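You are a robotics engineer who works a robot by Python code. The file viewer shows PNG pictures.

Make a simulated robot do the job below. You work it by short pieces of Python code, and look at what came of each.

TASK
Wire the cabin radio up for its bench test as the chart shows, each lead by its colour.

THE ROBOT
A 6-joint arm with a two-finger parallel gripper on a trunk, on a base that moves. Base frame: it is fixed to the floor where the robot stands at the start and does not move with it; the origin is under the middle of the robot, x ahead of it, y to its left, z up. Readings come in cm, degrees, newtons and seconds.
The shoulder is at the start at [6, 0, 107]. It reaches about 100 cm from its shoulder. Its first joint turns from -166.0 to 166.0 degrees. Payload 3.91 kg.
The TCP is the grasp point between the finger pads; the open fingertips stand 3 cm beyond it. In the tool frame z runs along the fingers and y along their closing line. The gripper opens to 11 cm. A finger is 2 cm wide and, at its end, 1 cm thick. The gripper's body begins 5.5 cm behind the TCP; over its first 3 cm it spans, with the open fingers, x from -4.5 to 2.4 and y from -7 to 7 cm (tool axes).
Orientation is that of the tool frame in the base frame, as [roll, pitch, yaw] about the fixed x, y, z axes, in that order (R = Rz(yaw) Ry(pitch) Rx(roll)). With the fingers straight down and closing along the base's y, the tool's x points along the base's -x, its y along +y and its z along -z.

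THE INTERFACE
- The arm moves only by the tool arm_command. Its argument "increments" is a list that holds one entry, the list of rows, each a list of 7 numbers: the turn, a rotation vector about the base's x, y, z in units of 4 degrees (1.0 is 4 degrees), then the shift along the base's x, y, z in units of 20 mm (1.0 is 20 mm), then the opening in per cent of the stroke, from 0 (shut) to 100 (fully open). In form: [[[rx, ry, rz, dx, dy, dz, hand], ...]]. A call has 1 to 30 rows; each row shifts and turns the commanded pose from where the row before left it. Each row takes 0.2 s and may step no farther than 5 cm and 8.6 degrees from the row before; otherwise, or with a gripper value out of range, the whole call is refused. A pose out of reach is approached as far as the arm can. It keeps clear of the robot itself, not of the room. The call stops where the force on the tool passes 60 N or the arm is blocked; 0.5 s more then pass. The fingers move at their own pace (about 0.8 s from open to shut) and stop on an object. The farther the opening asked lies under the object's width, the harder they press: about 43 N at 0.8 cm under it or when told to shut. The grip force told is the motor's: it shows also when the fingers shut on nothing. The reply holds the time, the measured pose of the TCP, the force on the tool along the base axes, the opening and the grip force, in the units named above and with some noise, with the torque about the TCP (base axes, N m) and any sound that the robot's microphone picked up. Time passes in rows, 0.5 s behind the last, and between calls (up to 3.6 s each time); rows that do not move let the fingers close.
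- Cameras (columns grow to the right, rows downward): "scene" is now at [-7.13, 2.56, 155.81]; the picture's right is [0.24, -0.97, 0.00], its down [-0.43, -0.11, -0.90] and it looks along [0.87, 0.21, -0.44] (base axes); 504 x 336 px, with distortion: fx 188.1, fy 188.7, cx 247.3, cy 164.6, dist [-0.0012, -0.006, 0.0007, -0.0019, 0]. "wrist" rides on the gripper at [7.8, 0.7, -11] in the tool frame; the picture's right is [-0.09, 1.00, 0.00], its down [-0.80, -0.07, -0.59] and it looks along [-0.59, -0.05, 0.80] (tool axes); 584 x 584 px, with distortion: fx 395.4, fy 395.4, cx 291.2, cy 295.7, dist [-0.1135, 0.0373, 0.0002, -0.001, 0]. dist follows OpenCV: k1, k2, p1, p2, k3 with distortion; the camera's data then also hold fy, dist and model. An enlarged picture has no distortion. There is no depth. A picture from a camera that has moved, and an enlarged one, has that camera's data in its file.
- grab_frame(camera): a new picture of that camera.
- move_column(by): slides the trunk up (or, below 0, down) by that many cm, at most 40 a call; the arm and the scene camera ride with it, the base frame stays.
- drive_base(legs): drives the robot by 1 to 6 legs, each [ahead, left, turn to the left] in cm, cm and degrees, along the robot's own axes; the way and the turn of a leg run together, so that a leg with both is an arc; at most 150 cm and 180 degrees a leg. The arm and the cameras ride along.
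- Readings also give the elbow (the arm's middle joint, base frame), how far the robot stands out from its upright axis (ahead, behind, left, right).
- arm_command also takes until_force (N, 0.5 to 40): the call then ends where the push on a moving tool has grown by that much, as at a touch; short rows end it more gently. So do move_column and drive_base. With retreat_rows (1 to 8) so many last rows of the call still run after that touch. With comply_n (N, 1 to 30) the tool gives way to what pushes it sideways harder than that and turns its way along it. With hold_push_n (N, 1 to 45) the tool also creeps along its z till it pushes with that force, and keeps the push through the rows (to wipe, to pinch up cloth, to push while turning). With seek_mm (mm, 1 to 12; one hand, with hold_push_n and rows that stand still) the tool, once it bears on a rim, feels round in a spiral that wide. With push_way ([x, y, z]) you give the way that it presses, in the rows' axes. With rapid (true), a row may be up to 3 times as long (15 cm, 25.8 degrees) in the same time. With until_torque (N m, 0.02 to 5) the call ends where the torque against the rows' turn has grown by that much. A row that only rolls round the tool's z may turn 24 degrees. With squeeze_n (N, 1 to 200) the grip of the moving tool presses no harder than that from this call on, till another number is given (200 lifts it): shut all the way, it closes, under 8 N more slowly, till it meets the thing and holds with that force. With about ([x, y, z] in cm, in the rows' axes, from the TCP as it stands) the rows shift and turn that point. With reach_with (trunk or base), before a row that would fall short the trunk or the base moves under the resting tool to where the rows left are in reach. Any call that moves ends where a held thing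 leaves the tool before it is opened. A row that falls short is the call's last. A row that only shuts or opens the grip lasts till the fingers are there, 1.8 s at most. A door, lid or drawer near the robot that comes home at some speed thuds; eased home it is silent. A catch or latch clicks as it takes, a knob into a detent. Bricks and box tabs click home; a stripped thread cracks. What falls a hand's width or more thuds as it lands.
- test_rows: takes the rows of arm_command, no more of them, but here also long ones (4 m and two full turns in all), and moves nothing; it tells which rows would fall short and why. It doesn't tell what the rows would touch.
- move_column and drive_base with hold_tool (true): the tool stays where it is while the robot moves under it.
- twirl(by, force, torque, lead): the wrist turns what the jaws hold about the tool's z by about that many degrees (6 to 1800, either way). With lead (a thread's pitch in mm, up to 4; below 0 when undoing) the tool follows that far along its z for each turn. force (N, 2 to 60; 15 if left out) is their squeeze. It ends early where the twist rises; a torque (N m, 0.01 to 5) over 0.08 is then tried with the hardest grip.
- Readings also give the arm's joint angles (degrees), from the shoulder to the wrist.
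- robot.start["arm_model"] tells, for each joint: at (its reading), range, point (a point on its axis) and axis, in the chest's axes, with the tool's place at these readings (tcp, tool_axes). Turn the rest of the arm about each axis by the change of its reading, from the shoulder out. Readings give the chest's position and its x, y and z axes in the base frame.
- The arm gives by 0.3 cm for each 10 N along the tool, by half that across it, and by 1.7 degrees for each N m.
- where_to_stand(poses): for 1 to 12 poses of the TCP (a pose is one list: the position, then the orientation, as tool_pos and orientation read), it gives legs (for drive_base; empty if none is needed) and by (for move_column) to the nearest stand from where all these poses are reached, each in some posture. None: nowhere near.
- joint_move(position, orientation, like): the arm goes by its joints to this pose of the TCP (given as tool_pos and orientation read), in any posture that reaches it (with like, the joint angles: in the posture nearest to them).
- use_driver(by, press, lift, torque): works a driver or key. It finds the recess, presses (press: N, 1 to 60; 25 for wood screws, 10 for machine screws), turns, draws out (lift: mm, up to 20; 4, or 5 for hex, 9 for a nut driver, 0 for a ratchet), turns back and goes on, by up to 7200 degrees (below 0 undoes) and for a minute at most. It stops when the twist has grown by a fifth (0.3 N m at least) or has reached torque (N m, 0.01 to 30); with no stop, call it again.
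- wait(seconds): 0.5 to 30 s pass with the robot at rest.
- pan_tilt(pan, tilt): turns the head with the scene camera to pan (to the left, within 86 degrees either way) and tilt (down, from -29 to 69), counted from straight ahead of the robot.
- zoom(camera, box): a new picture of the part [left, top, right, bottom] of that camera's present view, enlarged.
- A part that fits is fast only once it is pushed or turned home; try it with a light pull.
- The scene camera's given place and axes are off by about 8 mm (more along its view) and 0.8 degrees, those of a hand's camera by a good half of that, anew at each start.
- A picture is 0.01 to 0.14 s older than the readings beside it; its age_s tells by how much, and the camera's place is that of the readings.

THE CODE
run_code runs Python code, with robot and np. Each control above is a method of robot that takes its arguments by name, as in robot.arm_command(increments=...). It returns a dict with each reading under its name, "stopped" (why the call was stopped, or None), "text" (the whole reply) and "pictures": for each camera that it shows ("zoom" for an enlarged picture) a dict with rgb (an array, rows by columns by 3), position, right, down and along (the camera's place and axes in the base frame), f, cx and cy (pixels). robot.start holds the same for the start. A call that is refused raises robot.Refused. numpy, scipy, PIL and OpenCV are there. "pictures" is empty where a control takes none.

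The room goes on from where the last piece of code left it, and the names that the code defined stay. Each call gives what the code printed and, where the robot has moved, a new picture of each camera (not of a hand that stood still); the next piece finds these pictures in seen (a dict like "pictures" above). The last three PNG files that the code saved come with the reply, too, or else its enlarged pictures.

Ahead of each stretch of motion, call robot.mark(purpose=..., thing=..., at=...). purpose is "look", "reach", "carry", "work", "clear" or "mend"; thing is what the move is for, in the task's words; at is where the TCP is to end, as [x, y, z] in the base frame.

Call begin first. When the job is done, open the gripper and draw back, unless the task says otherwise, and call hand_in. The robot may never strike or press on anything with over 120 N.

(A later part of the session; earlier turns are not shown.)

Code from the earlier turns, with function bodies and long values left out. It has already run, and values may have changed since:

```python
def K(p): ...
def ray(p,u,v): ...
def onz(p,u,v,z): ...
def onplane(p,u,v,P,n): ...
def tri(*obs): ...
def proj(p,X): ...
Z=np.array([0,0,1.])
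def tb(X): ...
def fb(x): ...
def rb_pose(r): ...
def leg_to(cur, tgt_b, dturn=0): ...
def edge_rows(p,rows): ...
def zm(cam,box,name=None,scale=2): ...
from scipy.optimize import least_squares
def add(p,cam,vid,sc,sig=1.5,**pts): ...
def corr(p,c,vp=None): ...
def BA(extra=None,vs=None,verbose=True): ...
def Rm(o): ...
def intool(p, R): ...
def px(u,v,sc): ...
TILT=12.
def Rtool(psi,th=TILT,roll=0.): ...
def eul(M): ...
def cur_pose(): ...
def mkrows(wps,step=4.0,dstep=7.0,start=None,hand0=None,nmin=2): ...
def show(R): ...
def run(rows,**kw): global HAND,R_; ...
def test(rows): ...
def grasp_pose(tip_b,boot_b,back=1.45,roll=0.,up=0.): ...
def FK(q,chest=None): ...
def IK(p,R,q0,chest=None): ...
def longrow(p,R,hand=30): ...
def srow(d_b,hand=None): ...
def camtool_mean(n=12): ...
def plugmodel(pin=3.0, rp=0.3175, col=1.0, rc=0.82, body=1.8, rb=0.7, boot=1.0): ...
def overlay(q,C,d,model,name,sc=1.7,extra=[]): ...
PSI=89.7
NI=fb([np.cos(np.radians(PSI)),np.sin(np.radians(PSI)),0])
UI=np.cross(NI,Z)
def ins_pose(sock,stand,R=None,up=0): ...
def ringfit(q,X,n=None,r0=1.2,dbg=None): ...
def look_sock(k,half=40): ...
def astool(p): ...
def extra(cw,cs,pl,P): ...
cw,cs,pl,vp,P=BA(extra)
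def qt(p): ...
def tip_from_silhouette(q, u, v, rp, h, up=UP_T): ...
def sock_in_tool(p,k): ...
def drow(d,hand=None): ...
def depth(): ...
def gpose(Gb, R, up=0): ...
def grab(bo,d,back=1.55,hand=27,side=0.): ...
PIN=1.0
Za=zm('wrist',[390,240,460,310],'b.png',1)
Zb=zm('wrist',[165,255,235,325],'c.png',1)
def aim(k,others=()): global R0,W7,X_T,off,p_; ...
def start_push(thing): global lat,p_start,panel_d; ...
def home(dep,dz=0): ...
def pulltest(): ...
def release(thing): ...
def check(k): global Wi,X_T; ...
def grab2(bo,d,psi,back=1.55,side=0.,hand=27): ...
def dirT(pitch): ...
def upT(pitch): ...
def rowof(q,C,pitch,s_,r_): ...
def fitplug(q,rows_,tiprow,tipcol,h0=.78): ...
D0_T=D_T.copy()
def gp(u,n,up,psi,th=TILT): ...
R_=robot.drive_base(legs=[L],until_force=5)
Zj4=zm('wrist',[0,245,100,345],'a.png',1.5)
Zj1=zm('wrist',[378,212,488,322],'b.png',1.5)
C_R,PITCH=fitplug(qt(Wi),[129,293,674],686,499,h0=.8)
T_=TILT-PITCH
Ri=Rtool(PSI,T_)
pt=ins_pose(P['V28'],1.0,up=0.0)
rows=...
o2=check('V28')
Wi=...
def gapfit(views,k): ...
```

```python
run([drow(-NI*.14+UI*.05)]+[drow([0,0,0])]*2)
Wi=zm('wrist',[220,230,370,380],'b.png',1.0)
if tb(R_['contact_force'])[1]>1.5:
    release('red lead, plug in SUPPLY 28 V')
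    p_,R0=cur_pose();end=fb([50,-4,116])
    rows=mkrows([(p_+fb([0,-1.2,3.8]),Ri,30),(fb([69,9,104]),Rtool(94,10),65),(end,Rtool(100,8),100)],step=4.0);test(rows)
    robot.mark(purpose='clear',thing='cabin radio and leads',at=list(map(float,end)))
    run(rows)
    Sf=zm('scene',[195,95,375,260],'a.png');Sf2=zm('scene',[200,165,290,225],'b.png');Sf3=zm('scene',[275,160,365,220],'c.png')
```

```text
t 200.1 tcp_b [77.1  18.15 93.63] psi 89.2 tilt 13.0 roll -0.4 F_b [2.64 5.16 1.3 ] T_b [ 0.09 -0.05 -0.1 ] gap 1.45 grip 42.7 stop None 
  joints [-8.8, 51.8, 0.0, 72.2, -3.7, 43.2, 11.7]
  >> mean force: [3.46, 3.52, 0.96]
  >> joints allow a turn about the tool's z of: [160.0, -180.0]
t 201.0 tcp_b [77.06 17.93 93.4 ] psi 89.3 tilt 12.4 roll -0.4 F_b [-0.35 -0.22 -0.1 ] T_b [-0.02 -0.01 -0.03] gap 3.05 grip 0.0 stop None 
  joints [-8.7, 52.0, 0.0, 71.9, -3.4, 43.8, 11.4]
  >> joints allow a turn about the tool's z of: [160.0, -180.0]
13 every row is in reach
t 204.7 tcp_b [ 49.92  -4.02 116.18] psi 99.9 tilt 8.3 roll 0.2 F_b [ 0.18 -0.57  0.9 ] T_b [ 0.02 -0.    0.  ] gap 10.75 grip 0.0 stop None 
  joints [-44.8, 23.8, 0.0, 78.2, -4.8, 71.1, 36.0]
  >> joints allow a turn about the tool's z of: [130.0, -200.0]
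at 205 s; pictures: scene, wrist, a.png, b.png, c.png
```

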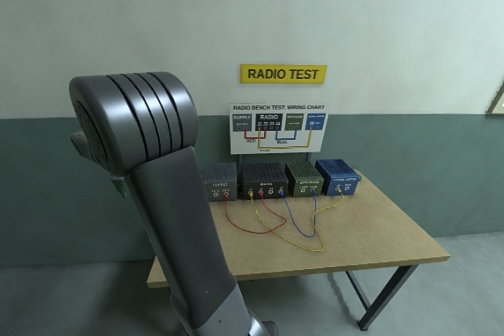

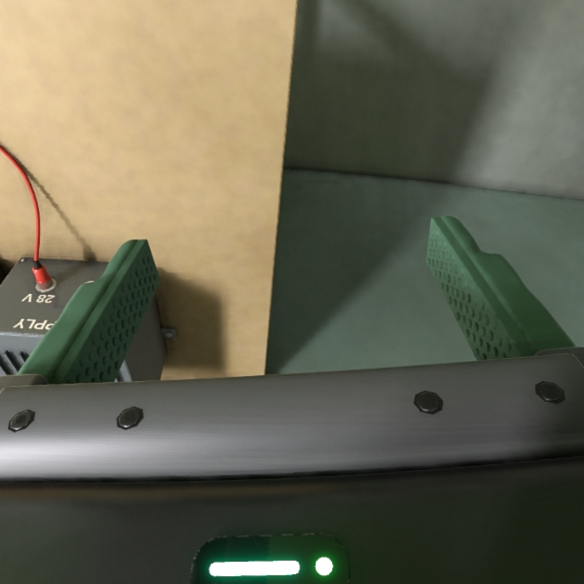

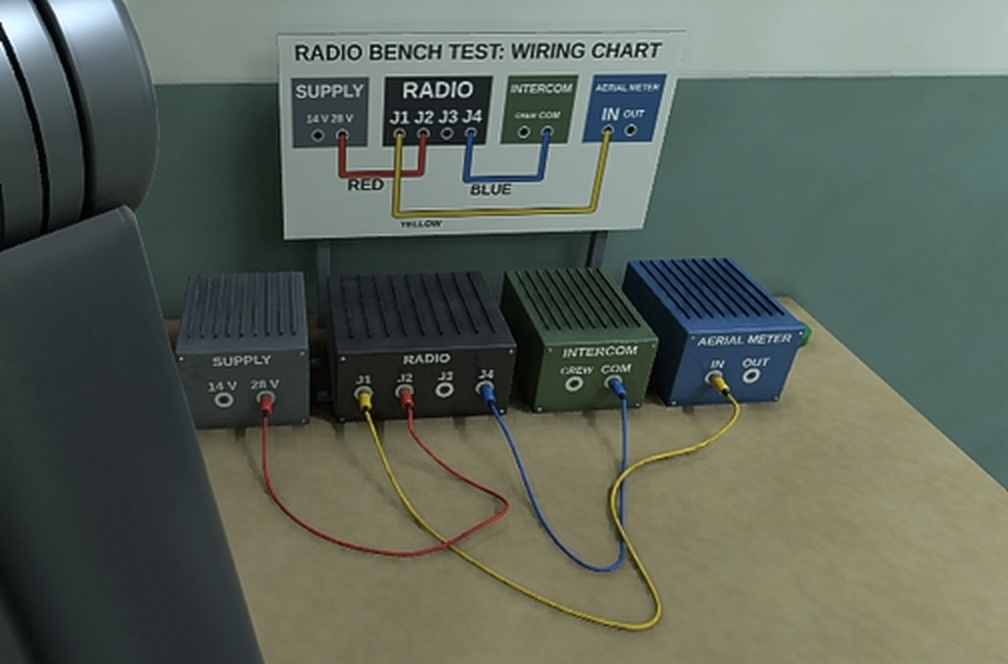

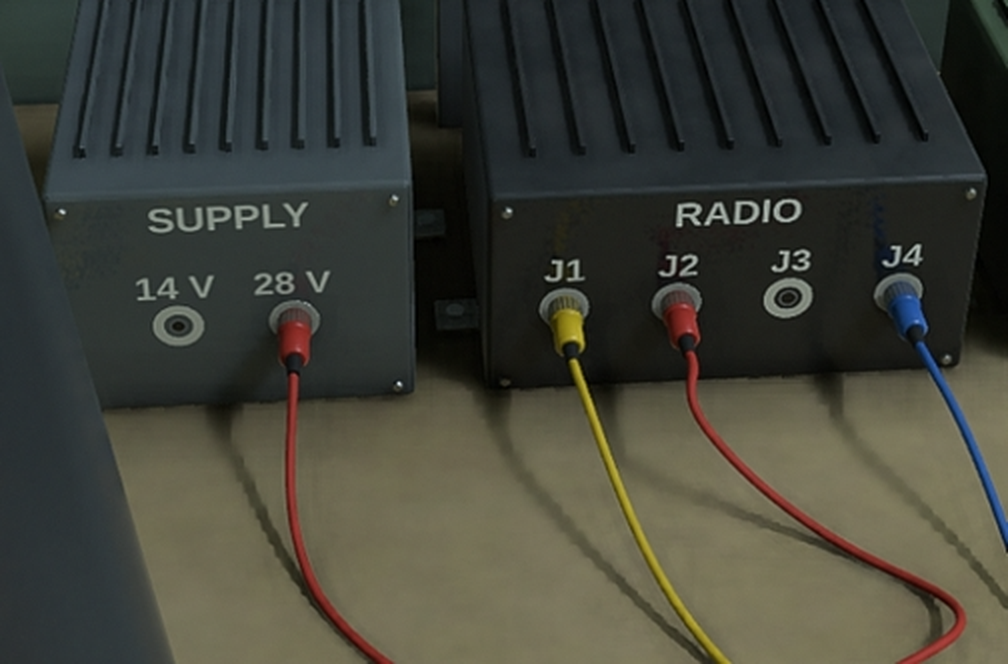

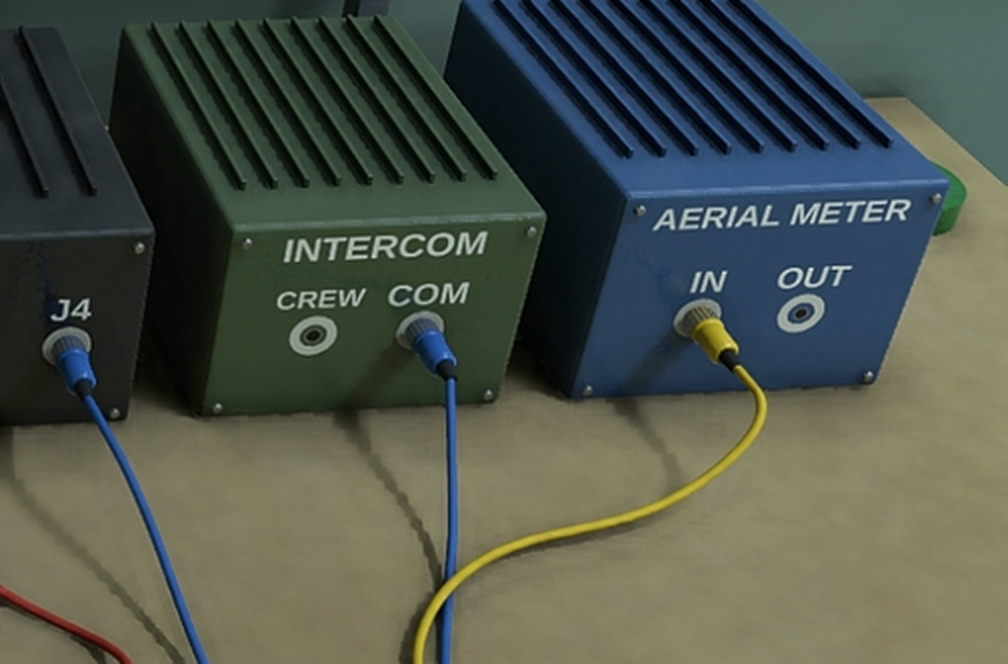

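Request:
hand_in()

```text
Handed in.
```

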